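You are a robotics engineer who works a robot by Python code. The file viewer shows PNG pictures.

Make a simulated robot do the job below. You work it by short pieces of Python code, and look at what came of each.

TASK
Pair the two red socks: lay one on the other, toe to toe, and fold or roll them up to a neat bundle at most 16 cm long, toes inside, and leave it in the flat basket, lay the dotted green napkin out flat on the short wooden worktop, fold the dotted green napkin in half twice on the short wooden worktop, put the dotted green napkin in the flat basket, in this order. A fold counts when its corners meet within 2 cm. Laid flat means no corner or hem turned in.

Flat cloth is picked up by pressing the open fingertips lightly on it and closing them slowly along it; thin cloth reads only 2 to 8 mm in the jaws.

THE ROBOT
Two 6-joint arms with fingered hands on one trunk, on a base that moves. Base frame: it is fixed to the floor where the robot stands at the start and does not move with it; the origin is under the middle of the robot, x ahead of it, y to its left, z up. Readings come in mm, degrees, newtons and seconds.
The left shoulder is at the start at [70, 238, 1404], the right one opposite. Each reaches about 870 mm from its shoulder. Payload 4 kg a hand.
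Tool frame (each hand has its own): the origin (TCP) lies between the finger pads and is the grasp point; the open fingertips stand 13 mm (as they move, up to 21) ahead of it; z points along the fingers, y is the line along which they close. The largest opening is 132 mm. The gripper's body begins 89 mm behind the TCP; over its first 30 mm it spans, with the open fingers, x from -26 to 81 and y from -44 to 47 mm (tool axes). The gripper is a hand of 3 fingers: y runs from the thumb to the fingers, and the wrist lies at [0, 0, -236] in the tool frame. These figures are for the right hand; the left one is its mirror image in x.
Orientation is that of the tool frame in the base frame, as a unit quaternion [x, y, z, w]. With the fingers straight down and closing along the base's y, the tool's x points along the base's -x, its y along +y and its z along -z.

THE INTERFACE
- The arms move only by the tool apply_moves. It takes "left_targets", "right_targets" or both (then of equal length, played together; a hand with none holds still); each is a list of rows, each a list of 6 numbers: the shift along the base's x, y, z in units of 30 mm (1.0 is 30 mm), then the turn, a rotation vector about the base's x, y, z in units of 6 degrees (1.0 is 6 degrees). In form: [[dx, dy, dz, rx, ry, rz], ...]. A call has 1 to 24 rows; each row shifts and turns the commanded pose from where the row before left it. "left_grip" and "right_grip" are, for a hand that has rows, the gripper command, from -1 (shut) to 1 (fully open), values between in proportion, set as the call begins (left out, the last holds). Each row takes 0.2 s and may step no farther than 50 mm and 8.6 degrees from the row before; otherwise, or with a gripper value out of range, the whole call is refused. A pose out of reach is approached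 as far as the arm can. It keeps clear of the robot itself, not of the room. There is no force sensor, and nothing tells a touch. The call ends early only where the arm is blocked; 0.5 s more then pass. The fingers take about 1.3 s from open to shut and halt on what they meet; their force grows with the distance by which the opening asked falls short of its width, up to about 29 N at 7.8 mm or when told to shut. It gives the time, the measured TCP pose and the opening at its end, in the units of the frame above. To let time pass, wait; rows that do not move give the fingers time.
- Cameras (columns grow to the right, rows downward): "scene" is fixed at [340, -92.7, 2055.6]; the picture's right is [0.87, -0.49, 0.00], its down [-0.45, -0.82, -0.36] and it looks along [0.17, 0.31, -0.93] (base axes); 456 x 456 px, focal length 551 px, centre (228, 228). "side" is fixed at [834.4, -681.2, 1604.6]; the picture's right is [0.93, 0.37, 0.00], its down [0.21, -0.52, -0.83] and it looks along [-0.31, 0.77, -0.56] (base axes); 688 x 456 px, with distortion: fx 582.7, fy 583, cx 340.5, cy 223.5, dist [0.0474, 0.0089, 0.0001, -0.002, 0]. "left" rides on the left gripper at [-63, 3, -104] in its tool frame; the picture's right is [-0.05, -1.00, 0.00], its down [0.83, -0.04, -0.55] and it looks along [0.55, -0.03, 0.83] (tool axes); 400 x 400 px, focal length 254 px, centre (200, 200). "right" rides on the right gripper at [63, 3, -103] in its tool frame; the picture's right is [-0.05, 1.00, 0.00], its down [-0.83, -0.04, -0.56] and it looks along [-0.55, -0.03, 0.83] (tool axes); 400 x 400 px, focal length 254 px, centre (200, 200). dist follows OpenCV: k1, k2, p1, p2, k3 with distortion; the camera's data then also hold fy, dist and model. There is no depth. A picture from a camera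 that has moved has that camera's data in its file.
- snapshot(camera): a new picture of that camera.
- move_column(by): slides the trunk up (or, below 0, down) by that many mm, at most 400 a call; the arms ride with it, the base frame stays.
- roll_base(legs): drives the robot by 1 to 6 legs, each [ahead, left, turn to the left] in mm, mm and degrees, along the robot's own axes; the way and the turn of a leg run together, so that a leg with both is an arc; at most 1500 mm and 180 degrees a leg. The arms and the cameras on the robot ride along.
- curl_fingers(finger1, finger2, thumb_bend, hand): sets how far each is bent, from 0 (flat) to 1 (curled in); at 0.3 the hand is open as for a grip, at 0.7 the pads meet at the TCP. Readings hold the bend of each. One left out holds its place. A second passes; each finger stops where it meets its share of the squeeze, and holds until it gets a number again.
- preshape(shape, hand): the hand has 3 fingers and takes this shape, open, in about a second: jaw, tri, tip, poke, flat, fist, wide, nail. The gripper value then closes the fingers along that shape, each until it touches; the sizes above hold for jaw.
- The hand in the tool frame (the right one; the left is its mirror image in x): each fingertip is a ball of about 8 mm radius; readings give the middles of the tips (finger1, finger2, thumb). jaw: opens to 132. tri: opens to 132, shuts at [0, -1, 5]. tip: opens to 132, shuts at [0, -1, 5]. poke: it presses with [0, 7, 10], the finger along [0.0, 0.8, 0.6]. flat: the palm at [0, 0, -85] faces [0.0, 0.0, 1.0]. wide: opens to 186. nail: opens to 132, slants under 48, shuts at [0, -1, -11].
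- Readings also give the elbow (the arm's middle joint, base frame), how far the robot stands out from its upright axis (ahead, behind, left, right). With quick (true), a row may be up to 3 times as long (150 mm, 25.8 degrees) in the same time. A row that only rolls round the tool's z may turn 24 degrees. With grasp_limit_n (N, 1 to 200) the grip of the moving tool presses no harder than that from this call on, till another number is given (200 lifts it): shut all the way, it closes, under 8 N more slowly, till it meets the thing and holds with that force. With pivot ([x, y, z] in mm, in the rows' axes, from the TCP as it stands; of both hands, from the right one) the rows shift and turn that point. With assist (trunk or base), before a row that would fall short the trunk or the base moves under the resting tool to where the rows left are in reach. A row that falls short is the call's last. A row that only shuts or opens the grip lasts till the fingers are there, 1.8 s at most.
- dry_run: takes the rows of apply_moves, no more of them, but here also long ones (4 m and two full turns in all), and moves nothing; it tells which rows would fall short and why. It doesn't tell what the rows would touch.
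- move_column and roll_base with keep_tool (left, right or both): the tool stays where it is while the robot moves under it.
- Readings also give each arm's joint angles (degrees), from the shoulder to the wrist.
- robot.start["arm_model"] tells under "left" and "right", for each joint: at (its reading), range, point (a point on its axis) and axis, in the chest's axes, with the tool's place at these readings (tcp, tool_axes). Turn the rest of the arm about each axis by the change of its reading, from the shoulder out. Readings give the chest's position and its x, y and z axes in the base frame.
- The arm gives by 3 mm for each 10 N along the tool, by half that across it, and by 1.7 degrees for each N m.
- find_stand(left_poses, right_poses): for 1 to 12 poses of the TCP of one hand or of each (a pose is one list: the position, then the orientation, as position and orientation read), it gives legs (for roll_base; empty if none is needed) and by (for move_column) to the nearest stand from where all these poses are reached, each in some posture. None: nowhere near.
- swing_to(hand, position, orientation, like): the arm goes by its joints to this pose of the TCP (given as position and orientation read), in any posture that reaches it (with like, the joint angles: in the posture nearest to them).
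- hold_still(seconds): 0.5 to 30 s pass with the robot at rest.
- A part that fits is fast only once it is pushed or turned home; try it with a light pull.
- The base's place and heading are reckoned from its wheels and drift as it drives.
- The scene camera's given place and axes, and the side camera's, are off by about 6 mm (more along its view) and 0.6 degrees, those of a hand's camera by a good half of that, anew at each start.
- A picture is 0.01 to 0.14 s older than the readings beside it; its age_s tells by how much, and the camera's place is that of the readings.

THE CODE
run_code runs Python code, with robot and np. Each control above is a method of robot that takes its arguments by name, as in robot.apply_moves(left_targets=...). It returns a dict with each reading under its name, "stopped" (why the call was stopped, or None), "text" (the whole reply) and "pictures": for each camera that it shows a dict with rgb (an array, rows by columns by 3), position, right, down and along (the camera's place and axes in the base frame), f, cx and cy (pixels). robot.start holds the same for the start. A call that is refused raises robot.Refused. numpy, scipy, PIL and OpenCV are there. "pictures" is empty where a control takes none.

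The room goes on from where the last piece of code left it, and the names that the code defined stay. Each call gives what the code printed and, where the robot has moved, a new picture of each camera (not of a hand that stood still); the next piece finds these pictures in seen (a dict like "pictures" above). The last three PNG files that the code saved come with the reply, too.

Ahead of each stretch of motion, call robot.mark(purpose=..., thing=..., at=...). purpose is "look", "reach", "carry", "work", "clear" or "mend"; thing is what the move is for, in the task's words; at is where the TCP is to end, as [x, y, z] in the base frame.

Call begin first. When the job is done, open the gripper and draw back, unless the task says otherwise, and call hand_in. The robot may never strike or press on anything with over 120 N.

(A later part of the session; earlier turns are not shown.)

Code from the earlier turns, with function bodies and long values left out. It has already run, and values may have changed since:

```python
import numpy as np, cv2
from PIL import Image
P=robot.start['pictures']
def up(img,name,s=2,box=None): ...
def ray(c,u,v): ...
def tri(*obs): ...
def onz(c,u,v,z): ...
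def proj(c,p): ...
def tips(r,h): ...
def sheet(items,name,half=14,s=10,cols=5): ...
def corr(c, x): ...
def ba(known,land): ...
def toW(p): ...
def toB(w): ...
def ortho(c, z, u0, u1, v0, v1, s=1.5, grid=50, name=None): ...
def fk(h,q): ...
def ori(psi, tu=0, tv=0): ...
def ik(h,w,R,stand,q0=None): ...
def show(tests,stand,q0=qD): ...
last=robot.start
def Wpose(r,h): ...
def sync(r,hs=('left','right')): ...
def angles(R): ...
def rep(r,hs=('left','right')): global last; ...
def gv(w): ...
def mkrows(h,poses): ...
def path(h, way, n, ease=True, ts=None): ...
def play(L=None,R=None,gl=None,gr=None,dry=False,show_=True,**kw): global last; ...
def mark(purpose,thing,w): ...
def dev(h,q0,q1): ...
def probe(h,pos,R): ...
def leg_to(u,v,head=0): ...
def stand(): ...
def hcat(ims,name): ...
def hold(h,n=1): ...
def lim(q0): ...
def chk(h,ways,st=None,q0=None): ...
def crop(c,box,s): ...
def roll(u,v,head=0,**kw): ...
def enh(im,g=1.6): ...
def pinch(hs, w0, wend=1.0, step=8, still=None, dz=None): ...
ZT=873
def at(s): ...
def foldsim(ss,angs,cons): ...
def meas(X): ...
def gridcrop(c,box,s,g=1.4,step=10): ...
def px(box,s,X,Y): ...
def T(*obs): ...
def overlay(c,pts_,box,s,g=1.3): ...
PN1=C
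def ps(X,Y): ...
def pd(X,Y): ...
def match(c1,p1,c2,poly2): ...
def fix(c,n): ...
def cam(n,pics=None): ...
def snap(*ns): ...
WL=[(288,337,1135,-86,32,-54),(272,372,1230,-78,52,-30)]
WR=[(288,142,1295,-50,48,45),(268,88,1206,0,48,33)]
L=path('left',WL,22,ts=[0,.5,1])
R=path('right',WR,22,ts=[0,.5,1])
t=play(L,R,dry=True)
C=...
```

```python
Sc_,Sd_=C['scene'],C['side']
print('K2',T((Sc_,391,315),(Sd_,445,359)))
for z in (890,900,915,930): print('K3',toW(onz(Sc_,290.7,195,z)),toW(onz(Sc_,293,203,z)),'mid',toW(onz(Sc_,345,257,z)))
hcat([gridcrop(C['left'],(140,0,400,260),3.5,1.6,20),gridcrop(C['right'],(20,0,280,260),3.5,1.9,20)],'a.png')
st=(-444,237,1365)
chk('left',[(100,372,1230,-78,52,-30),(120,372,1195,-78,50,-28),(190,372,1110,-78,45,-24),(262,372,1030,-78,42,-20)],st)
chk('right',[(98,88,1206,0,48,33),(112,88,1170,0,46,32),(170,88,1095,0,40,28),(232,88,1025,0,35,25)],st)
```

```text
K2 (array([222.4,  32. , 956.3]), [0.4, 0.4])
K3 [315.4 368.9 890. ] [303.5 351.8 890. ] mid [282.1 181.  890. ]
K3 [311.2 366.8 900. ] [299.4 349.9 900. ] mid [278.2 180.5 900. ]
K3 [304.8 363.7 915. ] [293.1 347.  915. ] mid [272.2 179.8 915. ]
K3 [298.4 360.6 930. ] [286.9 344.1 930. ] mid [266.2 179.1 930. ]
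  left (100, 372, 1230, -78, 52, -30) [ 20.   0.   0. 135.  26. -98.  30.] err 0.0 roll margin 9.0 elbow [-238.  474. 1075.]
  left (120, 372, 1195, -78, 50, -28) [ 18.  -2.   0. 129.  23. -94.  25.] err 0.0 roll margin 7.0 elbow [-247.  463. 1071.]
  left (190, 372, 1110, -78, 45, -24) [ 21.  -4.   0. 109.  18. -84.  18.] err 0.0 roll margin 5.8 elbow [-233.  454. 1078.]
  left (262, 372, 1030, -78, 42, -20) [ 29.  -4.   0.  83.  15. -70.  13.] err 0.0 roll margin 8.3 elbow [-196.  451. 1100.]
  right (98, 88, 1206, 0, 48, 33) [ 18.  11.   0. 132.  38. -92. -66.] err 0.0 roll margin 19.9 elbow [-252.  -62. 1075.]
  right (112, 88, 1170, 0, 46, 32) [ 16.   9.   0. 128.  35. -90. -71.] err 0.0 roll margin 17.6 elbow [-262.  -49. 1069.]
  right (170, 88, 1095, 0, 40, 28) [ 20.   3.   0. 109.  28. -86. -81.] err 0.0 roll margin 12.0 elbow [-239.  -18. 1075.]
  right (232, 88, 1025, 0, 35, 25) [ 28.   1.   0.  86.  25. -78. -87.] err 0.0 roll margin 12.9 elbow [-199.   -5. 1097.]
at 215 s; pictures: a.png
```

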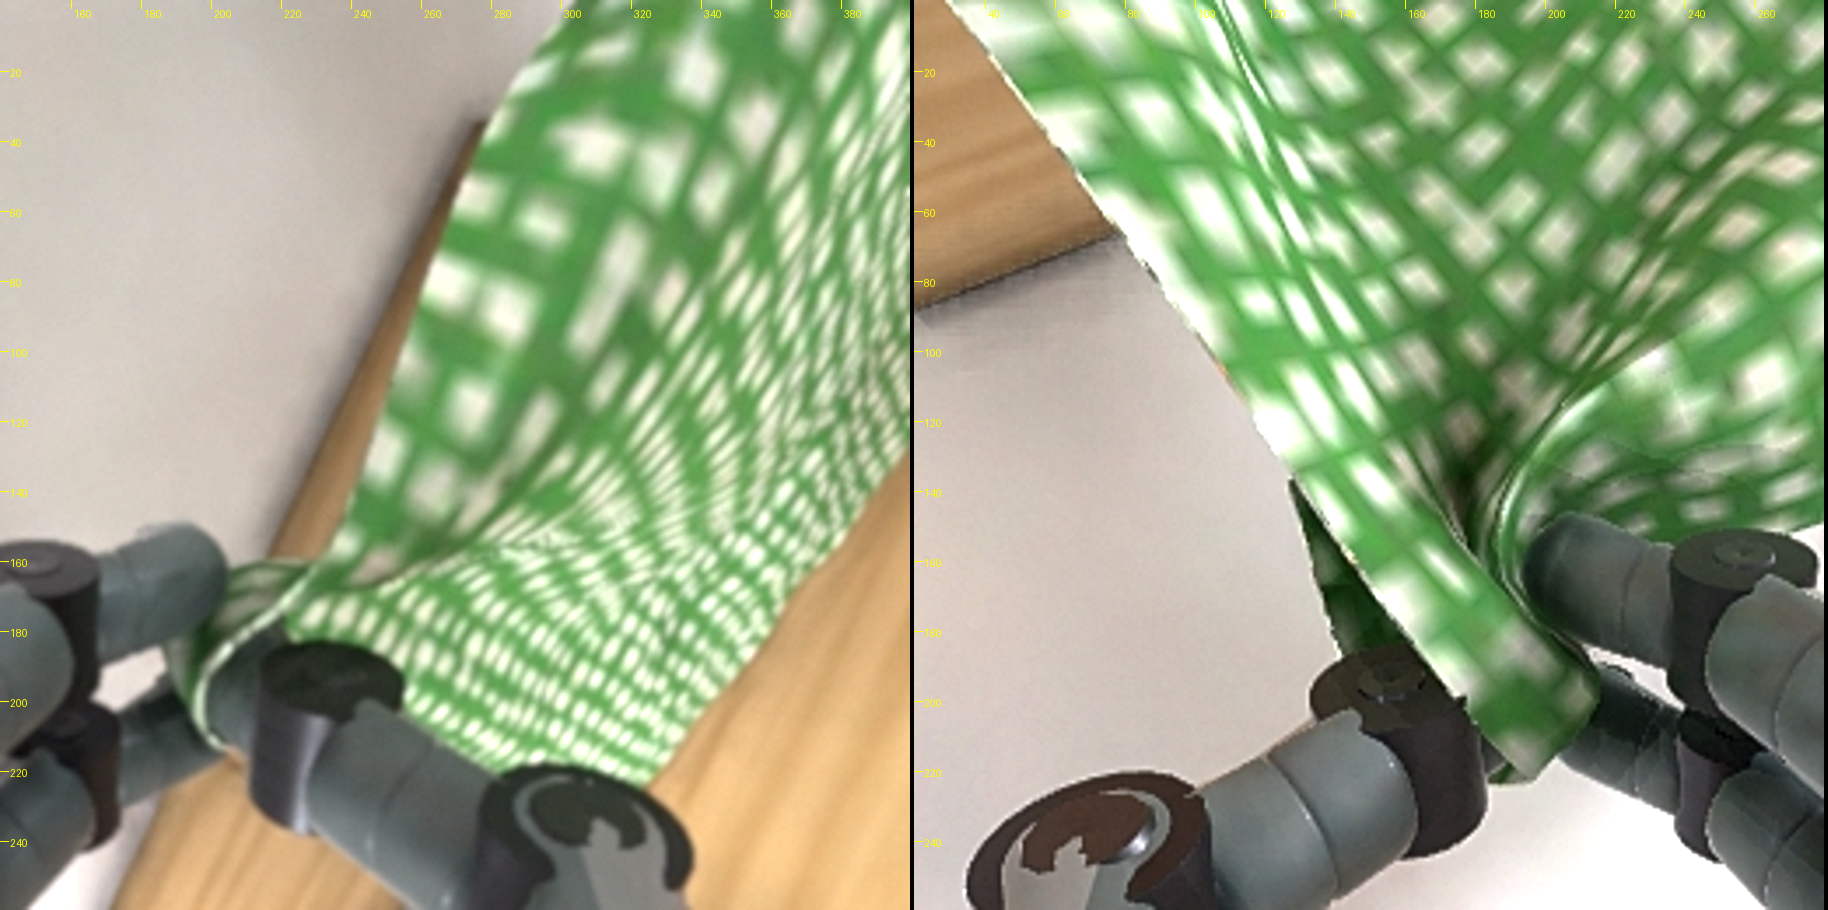

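```python
L0=cam('left',P);D1=cam('side',PN1 if False else P)
print('cabinet foot',[toW(onz(L0,u/2.5,v/2.5,0)) for u,v in [(170,712),(550,642)]],'bin',toW(onz(L0,615/2.5,598/2.5,0)),'stool',toW(onz(L0,700/2.5,683/2.5,0)))
print('side cab',toW(onz(Sd_,55,293,0)),toW(onz(Sd_,0,372,0)),'wheel thing',toW(onz(Sd_,12,405,0)))
st=(-590,228,1365)
chk('left',[(-45,368,1230,-78,52,-30),(-25,370,1100,-78,38,-22),(30,371,990,-78,25,-14),(60,371,945,-78,18,-8)],st)
chk('right',[(-48,80,1206,0,48,33),(-45,80,1060,0,35,25),(-15,80,985,0,24,18),(8,80,958,0,18,14)],st)
```

```text
cabinet foot [array([-1202.6,  1964.7,     0. ]), array([-1200.8,   781.2,     0. ])] bin [-1082.7   580.3     0. ] stool [-1480.8   389.4     0. ]
side cab [-1197.9  1201.3     0. ] [-1187.1   780.8     0. ] wheel thing [-1069.6   645.3     0. ]
  left (-45, 368, 1230, -78, 52, -30) [ 20.   2.   0. 135.  28. -97.  31.] err 0.0 roll margin 11.4 elbow [-384.  479. 1075.]
  left (-25, 370, 1100, -78, 38, -22) [ 15.  -4.   0. 120.  17. -96.  20.] err 0.0 roll margin 5.0 elbow [-409.  443. 1065.]
  left (30, 371, 990, -78, 25, -14) [ 24.  -7.   0.  92.   7. -90.  15.] err 0.0 roll margin 4.0 elbow [-366.  429. 1087.]
  left (60, 371, 945, -78, 18, -8) [ 33.  -8.   0.  72.   0. -86.  15.] err 0.0 roll margin 5.6 elbow [-325.  421. 1115.]
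  right (-48, 80, 1206, 0, 48, 33) [ 18.  10.   0. 132.  37. -92. -66.] err 0.0 roll margin 19.5 elbow [-398.  -68. 1075.]
  right (-45, 80, 1060, 0, 35, 25) [ 10.   1.   0. 120.  24. -92. -81.] err 0.0 roll margin 10.1 elbow [-438.  -16. 1055.]
  right (-15, 80, 985, 0, 24, 18) [ 17.  -4.   0. 101.  14. -93. -86.] err 0.0 roll margin 5.2 elbow [-402.   11. 1068.]
  right (8, 80, 958, 0, 18, 14) [ 23.  -5.   0.  88.   8. -94. -87.] err 0.0 roll margin 5.0 elbow [-368.   20. 1085.]
at 215 s; pictures: none, as the robot has not moved
```

```python
mark('work','dotted green napkin',(-45,368,1230))
r=roll(-590,232)
WL=[(-40,370,1130,-78,42,-24),(-5,371,1010,-78,28,-16),(50,371,940,-78,18,-8)]
WR=[(-55,80,1085,0,38,26),(-45,80,995,0,26,19),(-18,80,958,0,20,16)]
chk('left',WL);chk('right',WR)
L=path('left',WL,18,ts=[0,.33,.7,1]);R=path('right',WR,18,ts=[0,.33,.7,1]);print([int(np.linalg.norm(a[0]-b[0])) for a,b in zip(L,R)])
t=play(L,R,dry=True)
```

```text
t 217.5 stopped None chest [-582.9  232.8 1364.6]
  left [ -44.   365.8 1231.1] [-78.3  51.8 -30. ] err [0. 0. 0.] w 0.0 q [20, 0, 0, 137, 26, -99, 30] bend [0.7, 0.72, 0.7]
     tips [[-36.4, 355.9, 1239.1], [-37.9, 374.6, 1223.7], [-43.7, 363.3, 1227.9]]
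  right [ -46.3   79.8 1206.2] [ 0.3 47.7 33.5] err [0. 0. 0.] w 0.6 q [17, 13, 0, 134, 40, -92, -64] bend [0.71, 0.7, 0.72]
     tips [[-53.2, 89.5, 1198.1], [-36.3, 85.9, 1215.3], [-43.4, 77.1, 1203.0]]
stand (array([-584.6,  236. , 1364.6]), np.float64(-0.20000000000000284))
  left (-40, 370, 1130, -78, 42, -24) [ 13.  -6.   0. 128.  17. -97.  20.] err 0.0 roll margin 3.0 elbow [-416.  440. 1062.]
  left (-5, 371, 1010, -78, 28, -16) [ 16.  -9.   0. 105.   7. -93.  15.] err 0.0 roll margin 0.4 elbow [-399.  425. 1070.]
  left (50, 371, 940, -78, 18, -8) [ 30.  -9.   0.  76.  -1. -87.  15.] err 0.0 roll margin 3.5 elbow [-334.  421. 1106.]
  right (-55, 80, 1085, 0, 38, 26) [  8.   5.   0. 126.  28. -92. -77.] err 0.0 roll margin 14.0 elbow [-444.  -30. 1053.]
  right (-45, 80, 995, 0, 26, 19) [ 10.  -2.   0. 111.  17. -95. -85.] err 0.0 roll margin 7.1 elbow [-431.    9. 1055.]
  right (-18, 80, 958, 0, 20, 16) [ 17.  -3.   0.  98.  12. -94. -87.] err 0.0 roll margin 5.6 elbow [-397.   17. 1067.]
[288, 289, 290, 291, 292, 293, 293, 293, 293, 293, 293, 294, 294, 295, 296, 297, 298, 299]
every row is in reach
left fingertips at the last pose, as now bent (base frame): [[495.0, 206.0, 938.0], [481.0, 226.0, 933.0], [482.0, 212.0, 935.0]]
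right fingertips at the last pose, as now bent (base frame): [[494.0, -80.0, 953.0], [515.0, -73.0, 960.0], [507.0, -87.0, 956.0]]
at 218 s; pictures: scene, right, left, side
```

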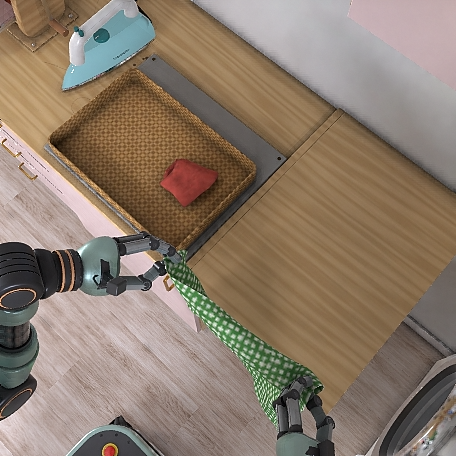

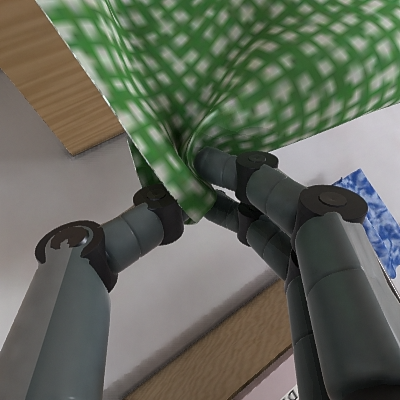

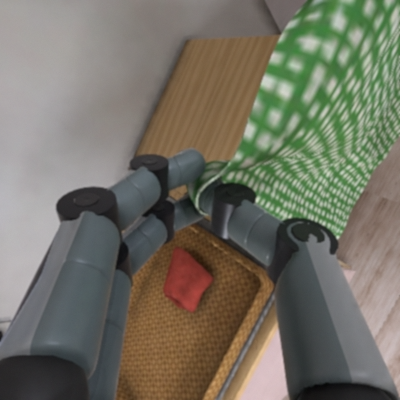

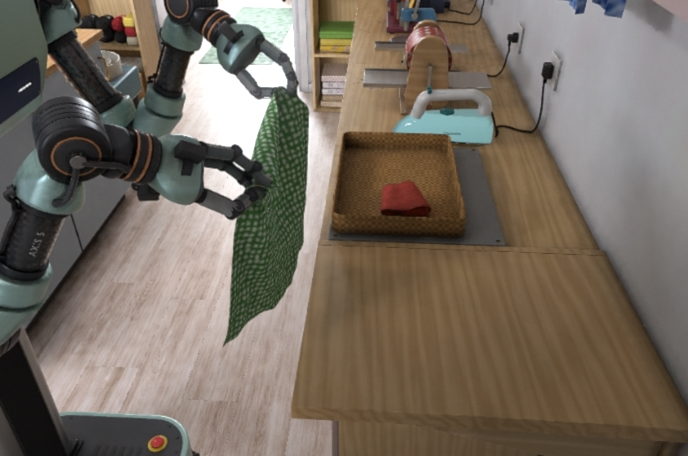

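```python
WL=[(-48,370,1130,-78,42,-26),(-8,371,1010,-78,28,-18),(50,371,940,-78,18,-9)]
WR=[(-58,83,1085,0,38,26),(-48,84,995,0,26,19),(-16,84,958,0,20,16)]
L=path('left',WL,18,ts=[0,.33,.7,1]);R=path('right',WR,18,ts=[0,.33,.7,1]);print([int(np.linalg.norm(a[0]-b[0])) for a,b in zip(L,R)])
t=play(L,R,dry=True)
if 'every row' in t['text']:
    mark('work','dotted green napkin',(375,371,935));r=play(L,R)
```

```text
[287, 288, 289, 289, 290, 290, 290, 290, 289, 289, 289, 290, 290, 291, 292, 293, 294, 295]
every row is in reach
left fingertips at the last pose, as now bent (base frame): [[495.0, 207.0, 938.0], [481.0, 226.0, 933.0], [482.0, 212.0, 935.0]]
right fingertips at the last pose, as now bent (base frame): [[494.0, -75.0, 953.0], [516.0, -69.0, 960.0], [508.0, -82.0, 956.0]]
t 224.1 stopped None chest [-580.8  232.3 1364.1]
  left [ 49.3 370.7 940.9] [-78.1  17.9  -9. ] err [-0.7 -0.3  0.9] w 0.0 q [28, -8, 0, 78, 0, -88, 15] bend [0.7, 0.72, 0.7]
     tips [[59.9, 358.8, 938.6], [51.2, 382.1, 934.9], [48.7, 369.2, 936.7]]
  right [-14.7  85.6 959.3] [-0.3 19.9 16. ] err [1.3 1.6 1.3] w 0.6 q [16, -6, 0, 99, 10, -94, -87] bend [0.71, 0.7, 0.73]
     tips [[-25.2, 92.9, 952.9], [-2.1, 93.4, 960.6], [-13.3, 81.9, 956.0]]
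at 224 s; pictures: scene, right, left, side
```

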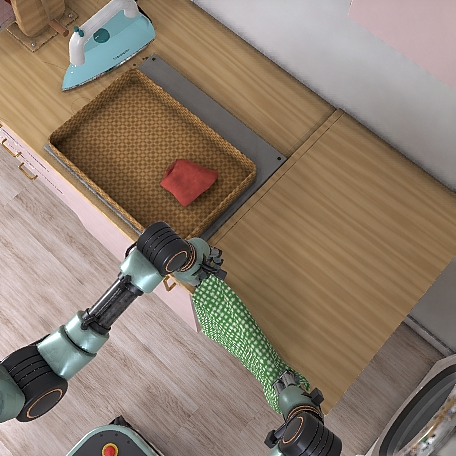

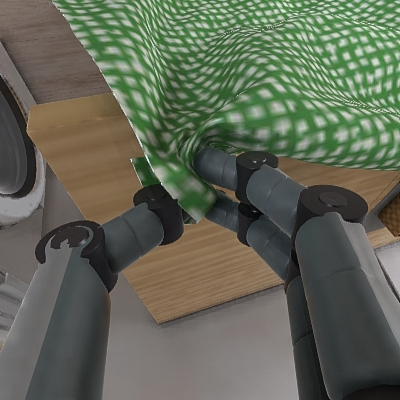

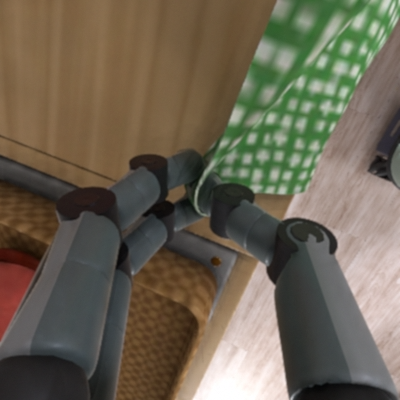

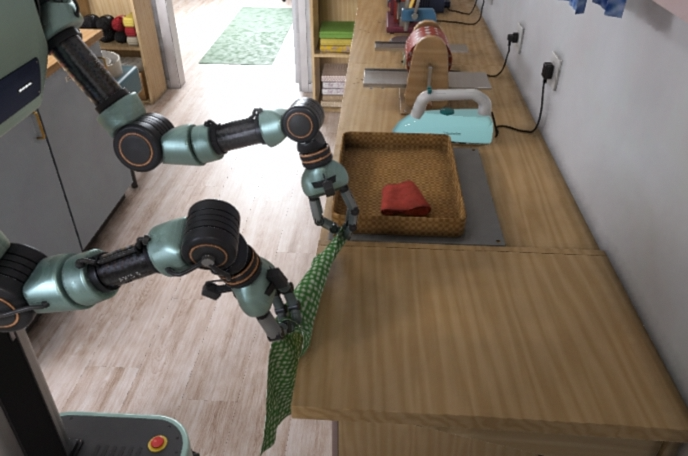

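```python
r=roll(-272,236)
C=snap('scene','side','left','right')
enh(ortho(C['scene'],ZT+2,-30,480,-30,480,2),1.2).save('b.png')
hcat([enh(crop(C['side'],(300,180,600,430),3.2),1.5),enh(crop(C['right'],(0,0,400,400),2),1.4)],'a.png')
```

```text
t 228.9 stopped None chest [-269.6  236.7 1366.3]
  left [353.7 388.2 940. ] [-76.8  18.   -8.4] err [0. 0. 0.] w 0.0 q [28, -9, 0, 79, 0, -89, 15] bend [0.7, 0.72, 0.7]
     tips [[364.6, 376.6, 937.7], [355.3, 399.6, 934.0], [353.2, 386.7, 935.8]]
  right [296.  102.1 958.5] [ 0.9 19.6 16.4] err [0. 0. 0.] w 0.6 q [16, -6, 0, 99, 10, -94, -87] bend [0.71, 0.7, 0.73]
     tips [[285.4, 109.2, 952.1], [308.5, 110.1, 959.8], [297.5, 98.4, 955.2]]
stand (array([-281.5,  240.8, 1366.3]), np.float64(1.0))
at 229 s; pictures: scene, right, left, side, b.png, a.png
```

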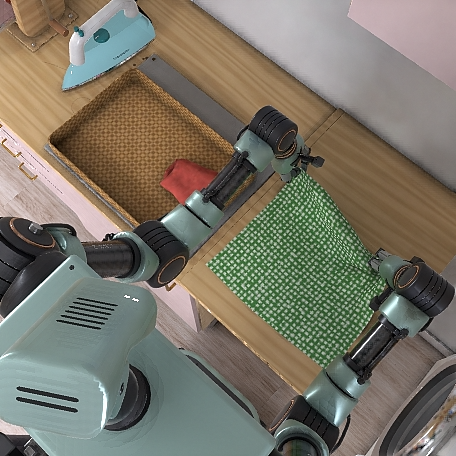

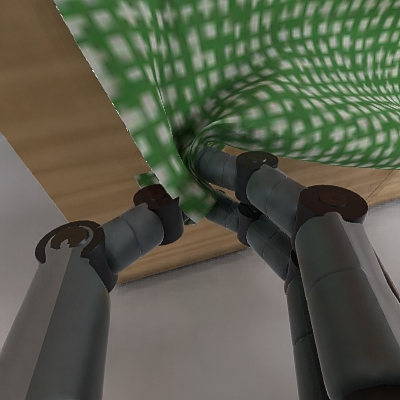

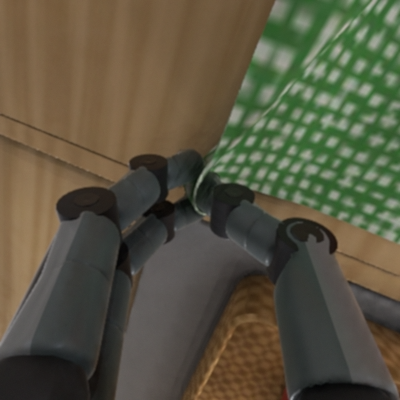

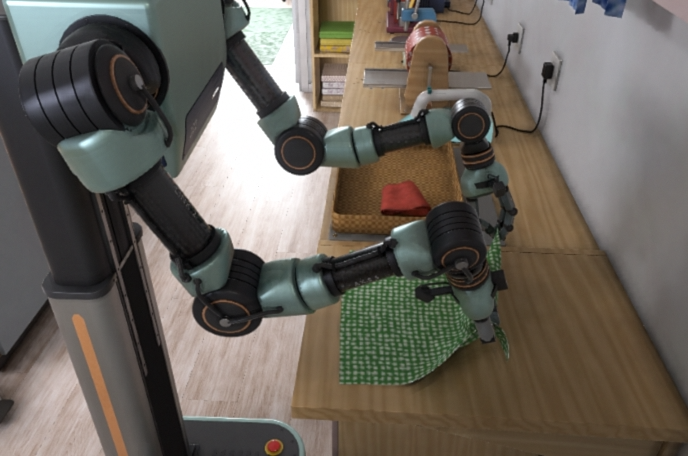

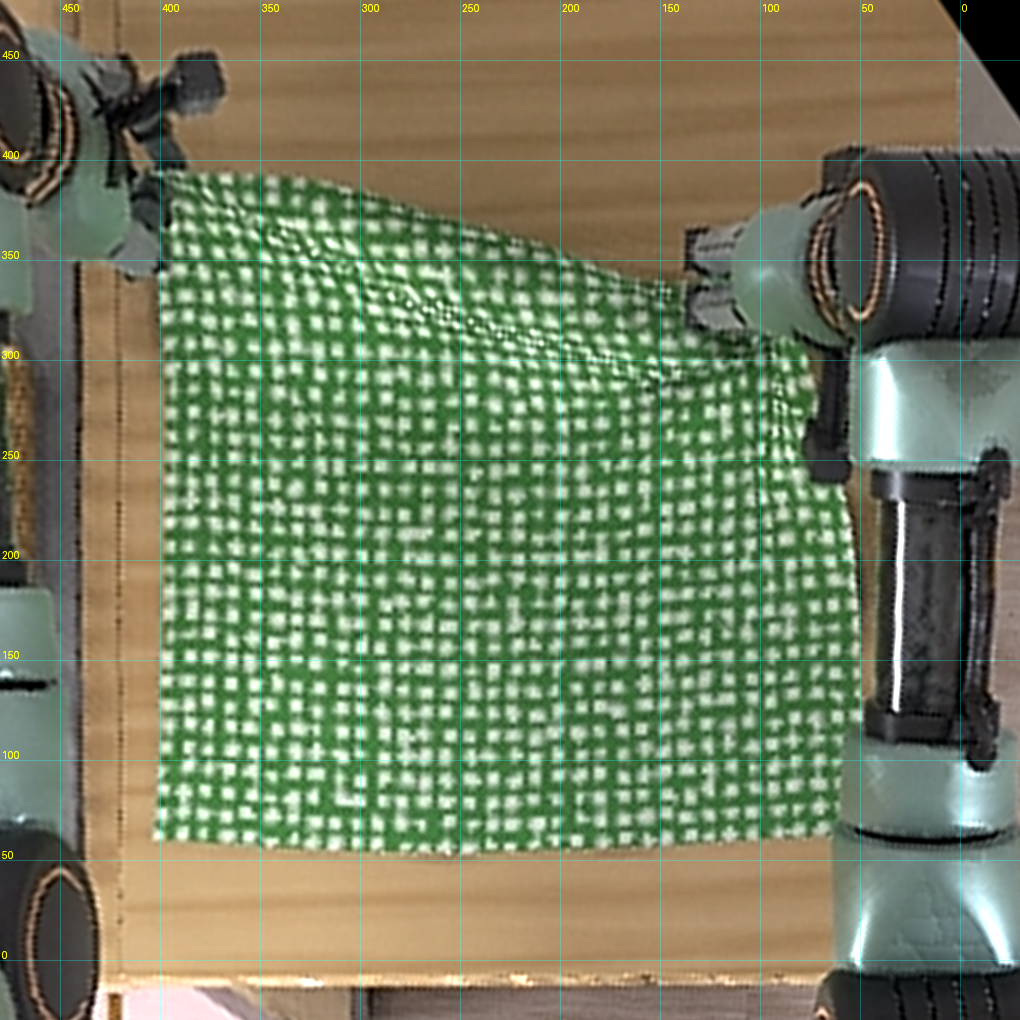

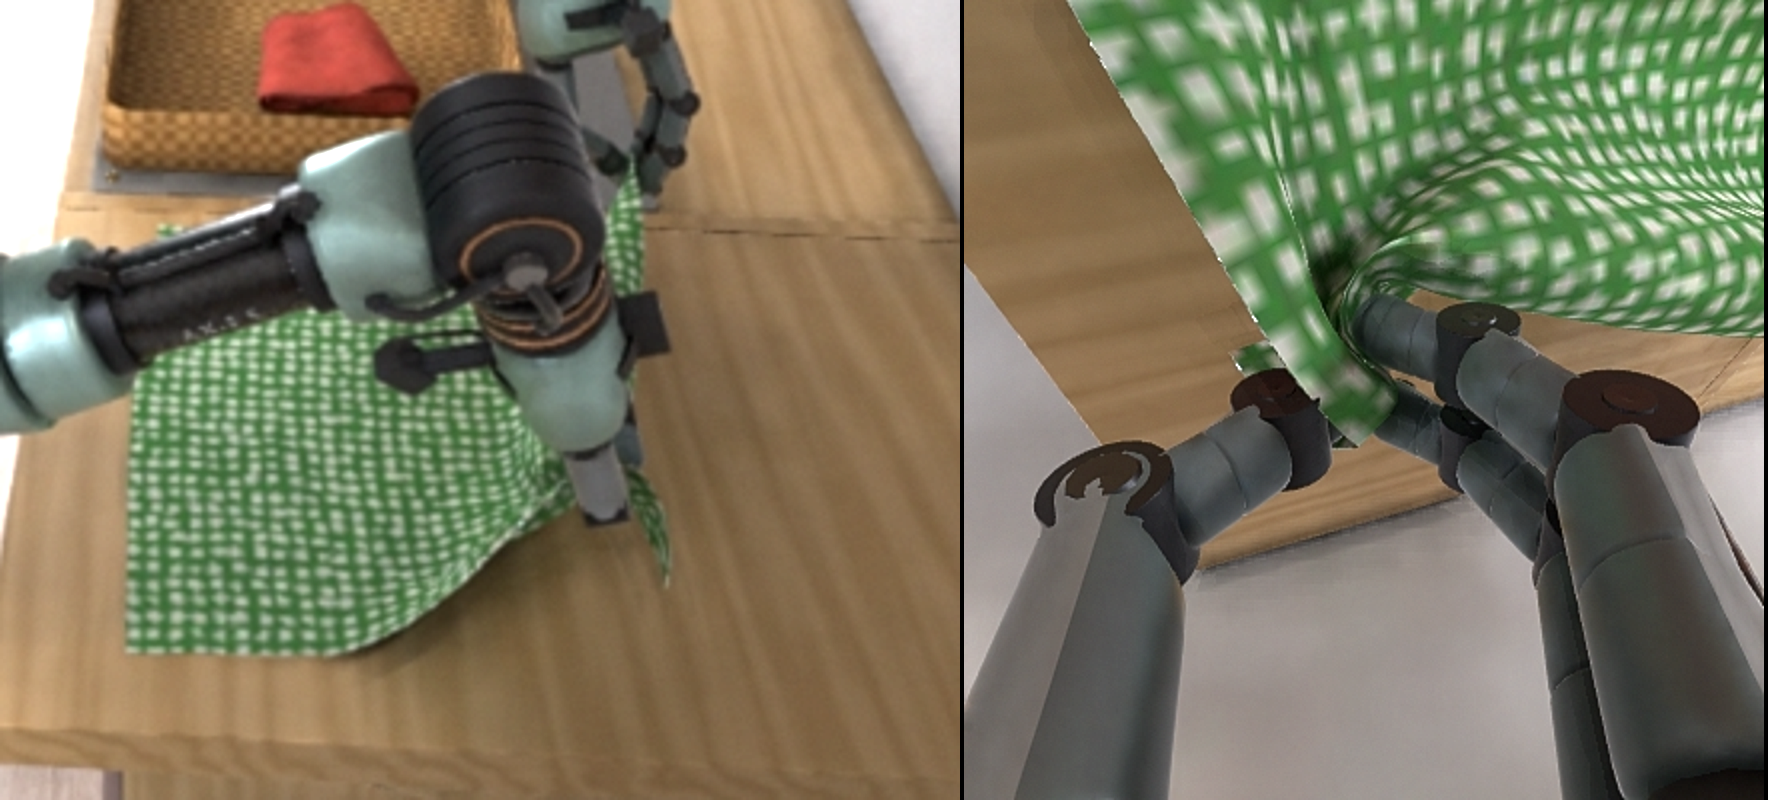

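```python
P=snap('scene','side','left','right')
hcat([enh(Image.fromarray(P['scene']['rgb']).resize((912,912),Image.LANCZOS),1.2)],'a.png')
hcat([enh(crop(P['side'],(150,100,550,400),3),1.2)],'b.png')
hcat([enh(Image.fromarray(P[n]['rgb']).resize((800,800),Image.LANCZOS),1.3) for n in('left','right')],'c.png')
rep(last)
```

```text
t 228.9 stopped None chest [-269.6  236.7 1366.3]
  left [353.7 388.2 940. ] [-76.8  18.   -8.4] err [0. 0. 0.] w 0.0 q [28, -9, 0, 79, 0, -89, 15] bend [0.7, 0.72, 0.7]
     tips [[364.6, 376.6, 937.7], [355.3, 399.6, 934.0], [353.2, 386.7, 935.8]]
  right [296.  102.1 958.5] [ 0.9 19.6 16.4] err [0. 0. 0.] w 0.6 q [16, -6, 0, 99, 10, -94, -87] bend [0.71, 0.7, 0.73]
     tips [[285.4, 109.2, 952.1], [308.5, 110.1, 959.8], [297.5, 98.4, 955.2]]
at 232 s; pictures: a.png, b.png, c.png
```

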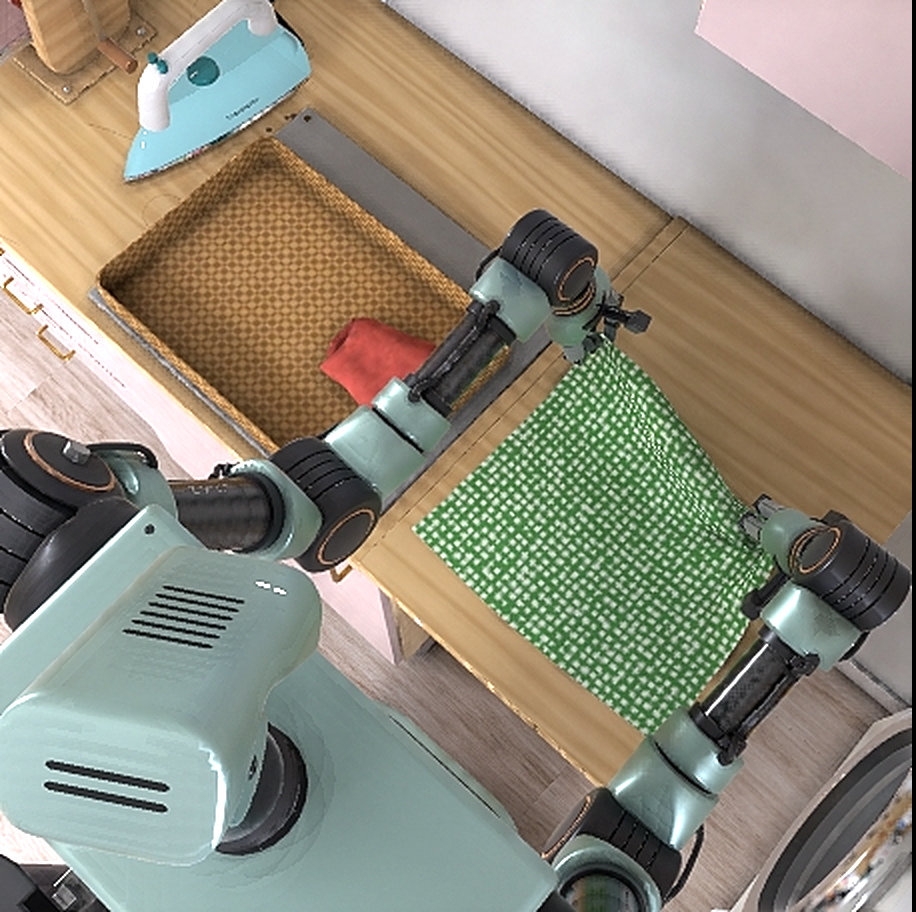

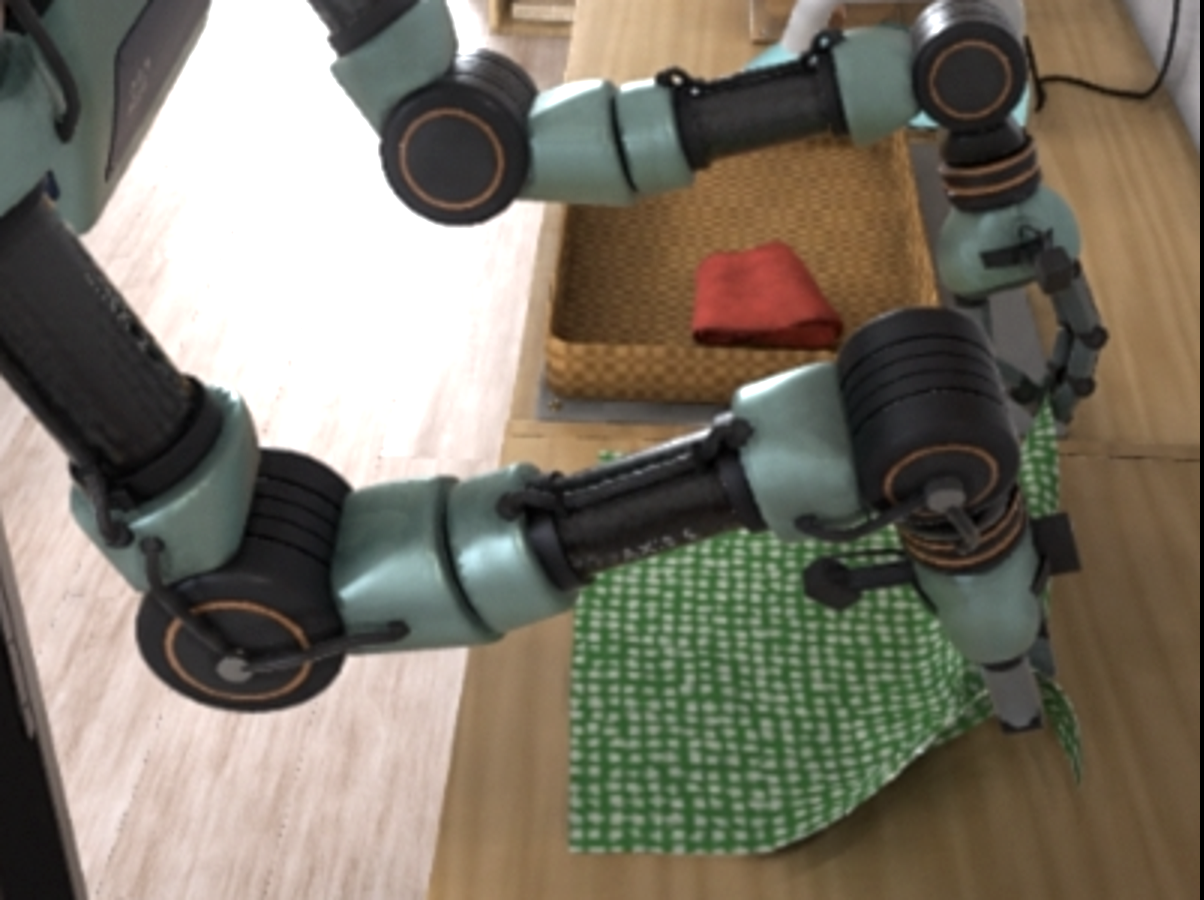

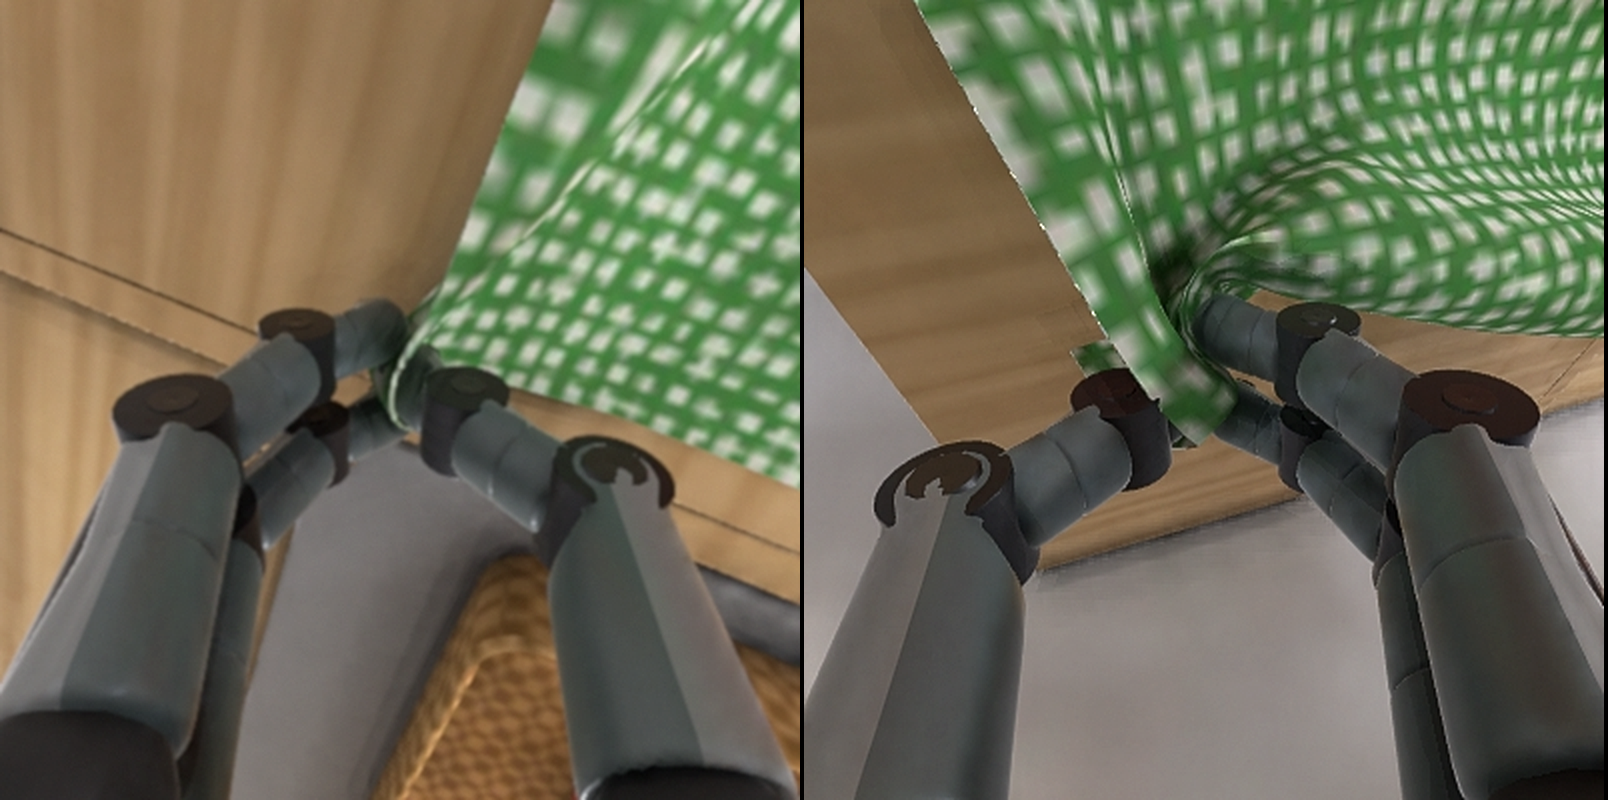

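```python
hcat([gridcrop(P['side'],(460,290,540,380),8),gridcrop(P['right'],(110,140,230,240),7),gridcrop(P['scene'],(350,230,420,300),10)],'a.png')
print(T((P['side'],509.3,360),(P['right'],134,172.5)))
chk('right',[(300,92,945,1,35,16),(305,85,935,1,40,14),(315,50,950,1,35,14),(300,20,1000,0,30,10)])
chk('left',[(375,392,905,-77,18,-8),(420,400,900,-77,25,-8),(430,410,960,-77,25,-8)])
```

```text
(array([327.7,  73.3, 914.7]), [3.0, 3.0])
  right (300, 92, 945, 1, 35, 16) [  8.  -6.   0. 101.  10. -74. -92.] err 0.0 roll margin 3.4 elbow [-142.   34. 1055.]
  right (305, 85, 935, 1, 40, 14) [  5.  -6.   0. 101.   9. -66. -93.] err 0.0 roll margin 3.1 elbow [-157.   36. 1052.]
  right (315, 50, 950, 1, 35, 14) [ 11.   1.   0.  99.  15. -75. -90.] err 0.0 roll margin 10.2 elbow [-126.   -4. 1057.]
  right (300, 20, 1000, 0, 30, 10) [ 15.   5.   0. 106.  14. -90. -86.] err 0.0 roll margin 13.8 elbow [-104.  -24. 1066.]
  left (375, 392, 905, -77, 18, -8) [ 33.  -6.   0.  64.   2. -79.  16.] err 0.0 roll margin 7.3 elbow [ -14.  443. 1117.]
  left (420, 400, 900, -77, 25, -8) [ 38.  -5.   0.  54.   3. -66.  15.] err 0.0 roll margin 9.8 elbow [   5.  450. 1133.]
  left (430, 410, 960, -77, 25, -8) [ 40.  -4.   0.  60.   4. -75.  15.] err 0.0 roll margin 11.4 elbow [  15.  455. 1142.]
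at 232 s; pictures: none, as the robot has not moved
```

View a.png

```text
The path a.png is not an absolute path, it should start with `/`. Maybe you meant /a.png?
```

```python
hcat([gridcrop(P['side'],(460,290,540,380),8),gridcrop(P['right'],(110,140,230,240),7)],'a.png')
ortho(P['scene'],873,-30,480,-30,480,1.6,name='b.png')
```

```text
at 232 s; pictures: a.png, b.png
```

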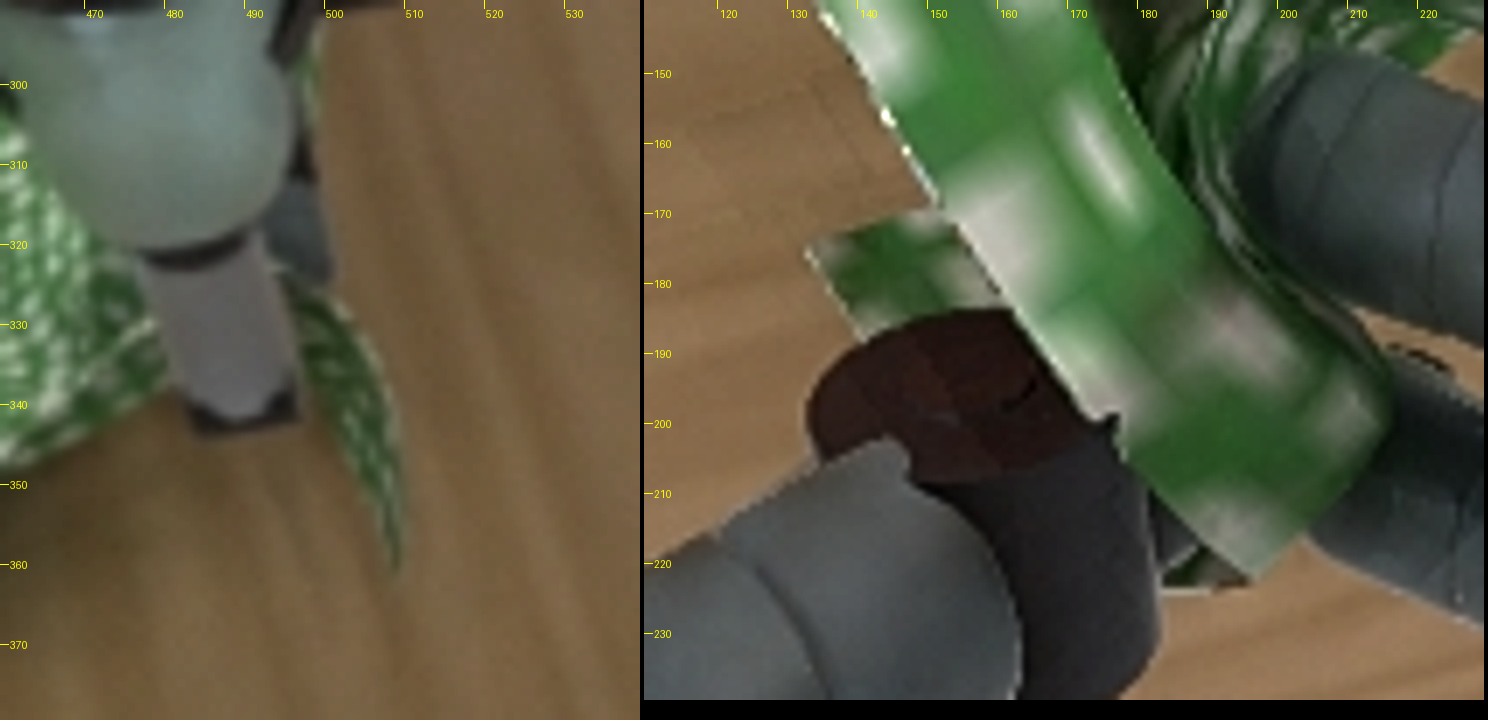

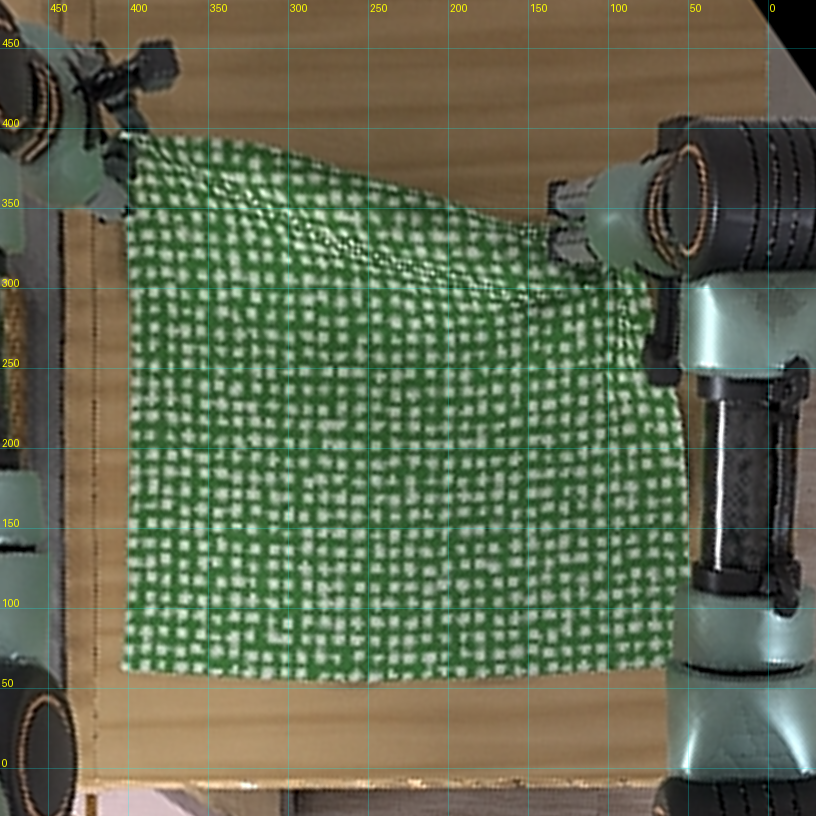

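```python
mark('carry','dotted green napkin',(299,97,957))
R1=path('right',[(299,97,957,1,36,15)],4)
r=play(None,R1,gr=0,grasp_limit_n=14)
mark('clear','dotted green napkin',(285,10,985))
R2=hold('right',1)+path('right',[(298,55,958,1,36,13),(285,10,985,0,30,10)],6)
r=play(None,R2,gr=50,grasp_limit_n=200)
```

```text
t 234.3 stopped None chest [-274.7  236.4 1364.4]
  right [297.9  97.4 956.5] [ 1.1 36.  14.8] err [-1.1  0.4 -0.5] w 0.6 q [5, -8, 0, 107, 7, -76, -92] bend [0.71, 0.7, 0.73]
     tips [[289.8, 104.8, 947.3], [309.8, 105.0, 961.1], [300.0, 93.6, 953.8]]
t 237.0 stopped None chest [-274.8  236.  1364.5]
  right [284.5  10.3 986.1] [-0.  30.2  9.8] err [-0.5  0.3  1.1] w 48.8 q [9, 9, 0, 111, 17, -89, -84] bend [0.55, 0.55, 0.55]
     tips [[275.4, 44.2, 980.1], [296.0, 42.8, 992.1], [288.2, -22.8, 977.5]]
at 237 s; pictures: scene, right, side
```

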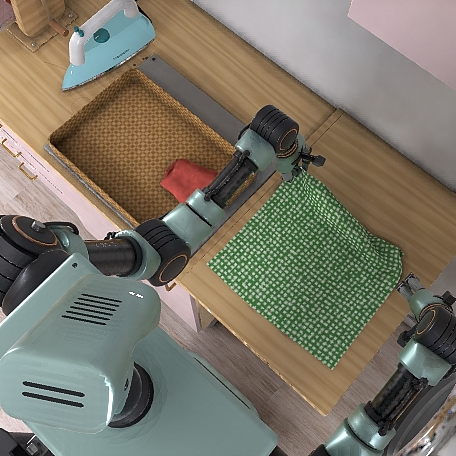

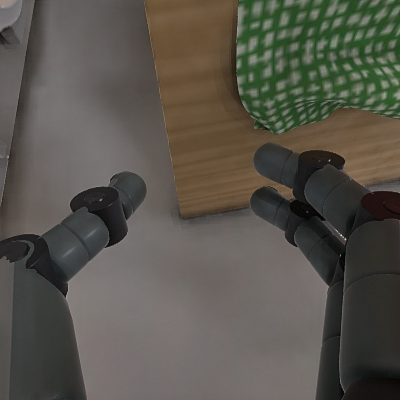

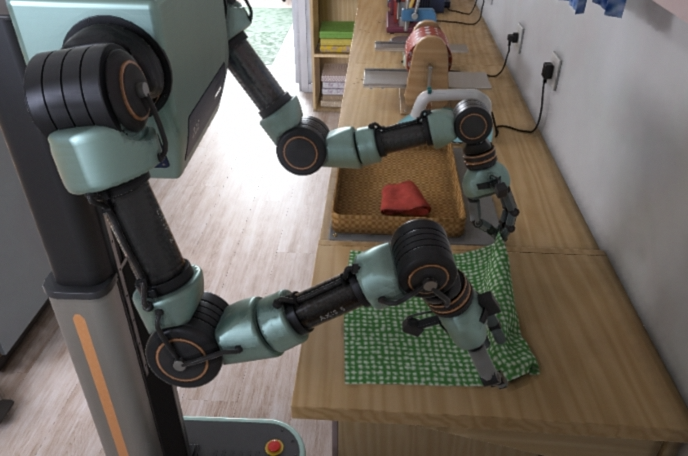

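```python
P=snap('scene','side','left','right')
ortho(P['scene'],873,-30,480,-30,480,1.6,name='a.png')
hcat([enh(crop(P['side'],(430,220,570,410),5),1.4),enh(crop(P['right'],(200,0,400,200),4),1.5)],'b.png')
hcat([enh(Image.fromarray(P[n]['rgb']).resize((800,800),Image.LANCZOS),1.3) for n in('left',)],'c.png')
```

```text
at 240 s; pictures: a.png, b.png, c.png
```

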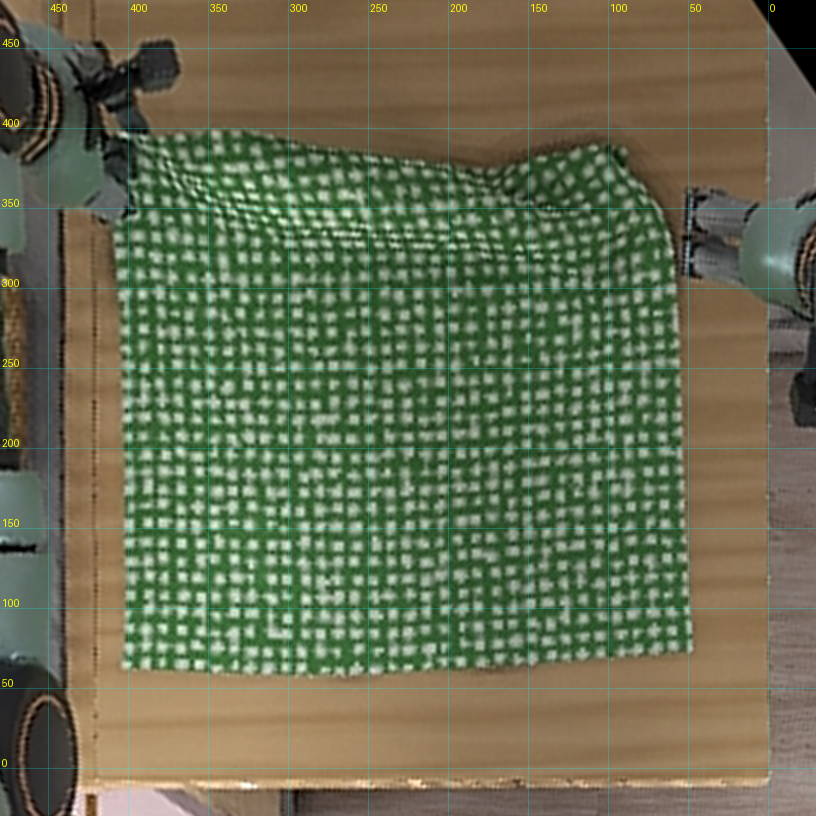

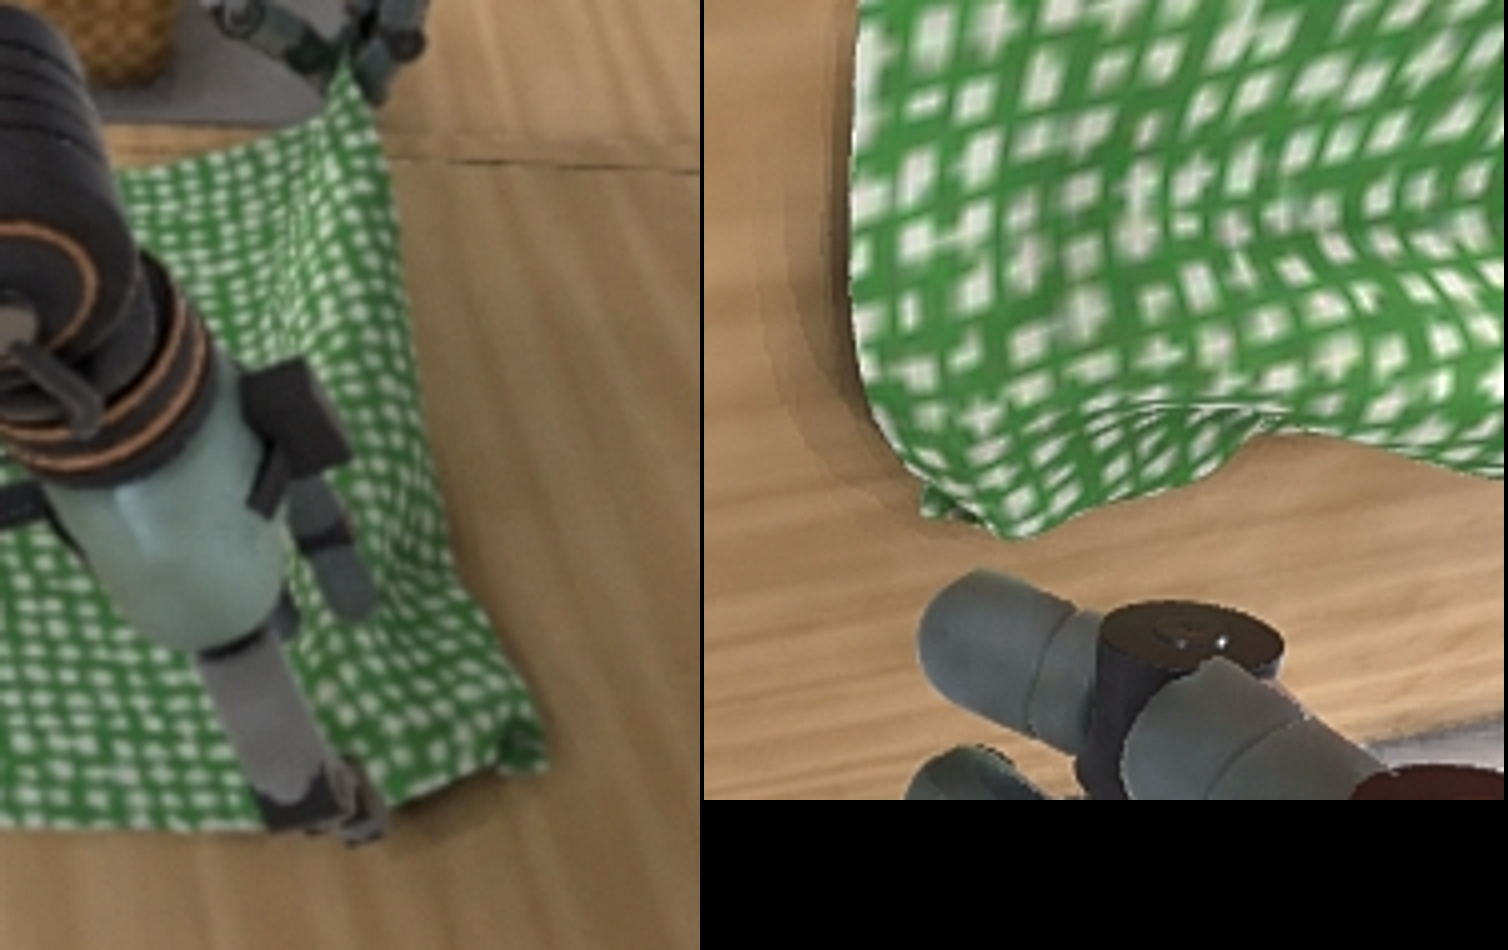

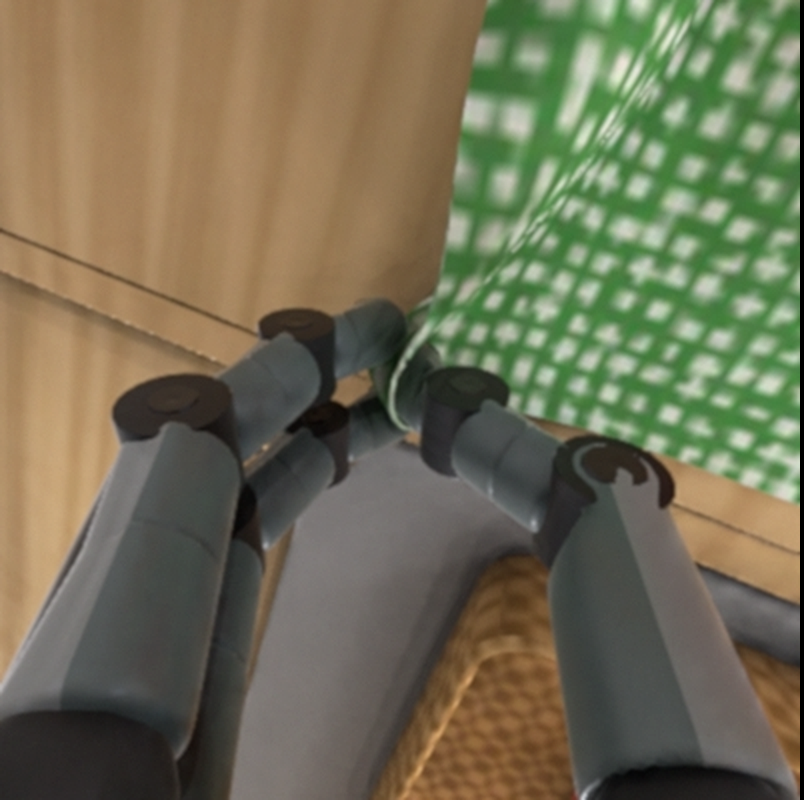

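```python
hcat([gridcrop(P['side'],(500,340,550,395),14,1.8,5),gridcrop(P['right'],(230,80,310,145),11,1.8,5)],'a.png')
hcat([gridcrop(P['scene'],(370,225,415,280),14,1.5,5)],'b.png')
```

```text
at 240 s; pictures: a.png, b.png
```

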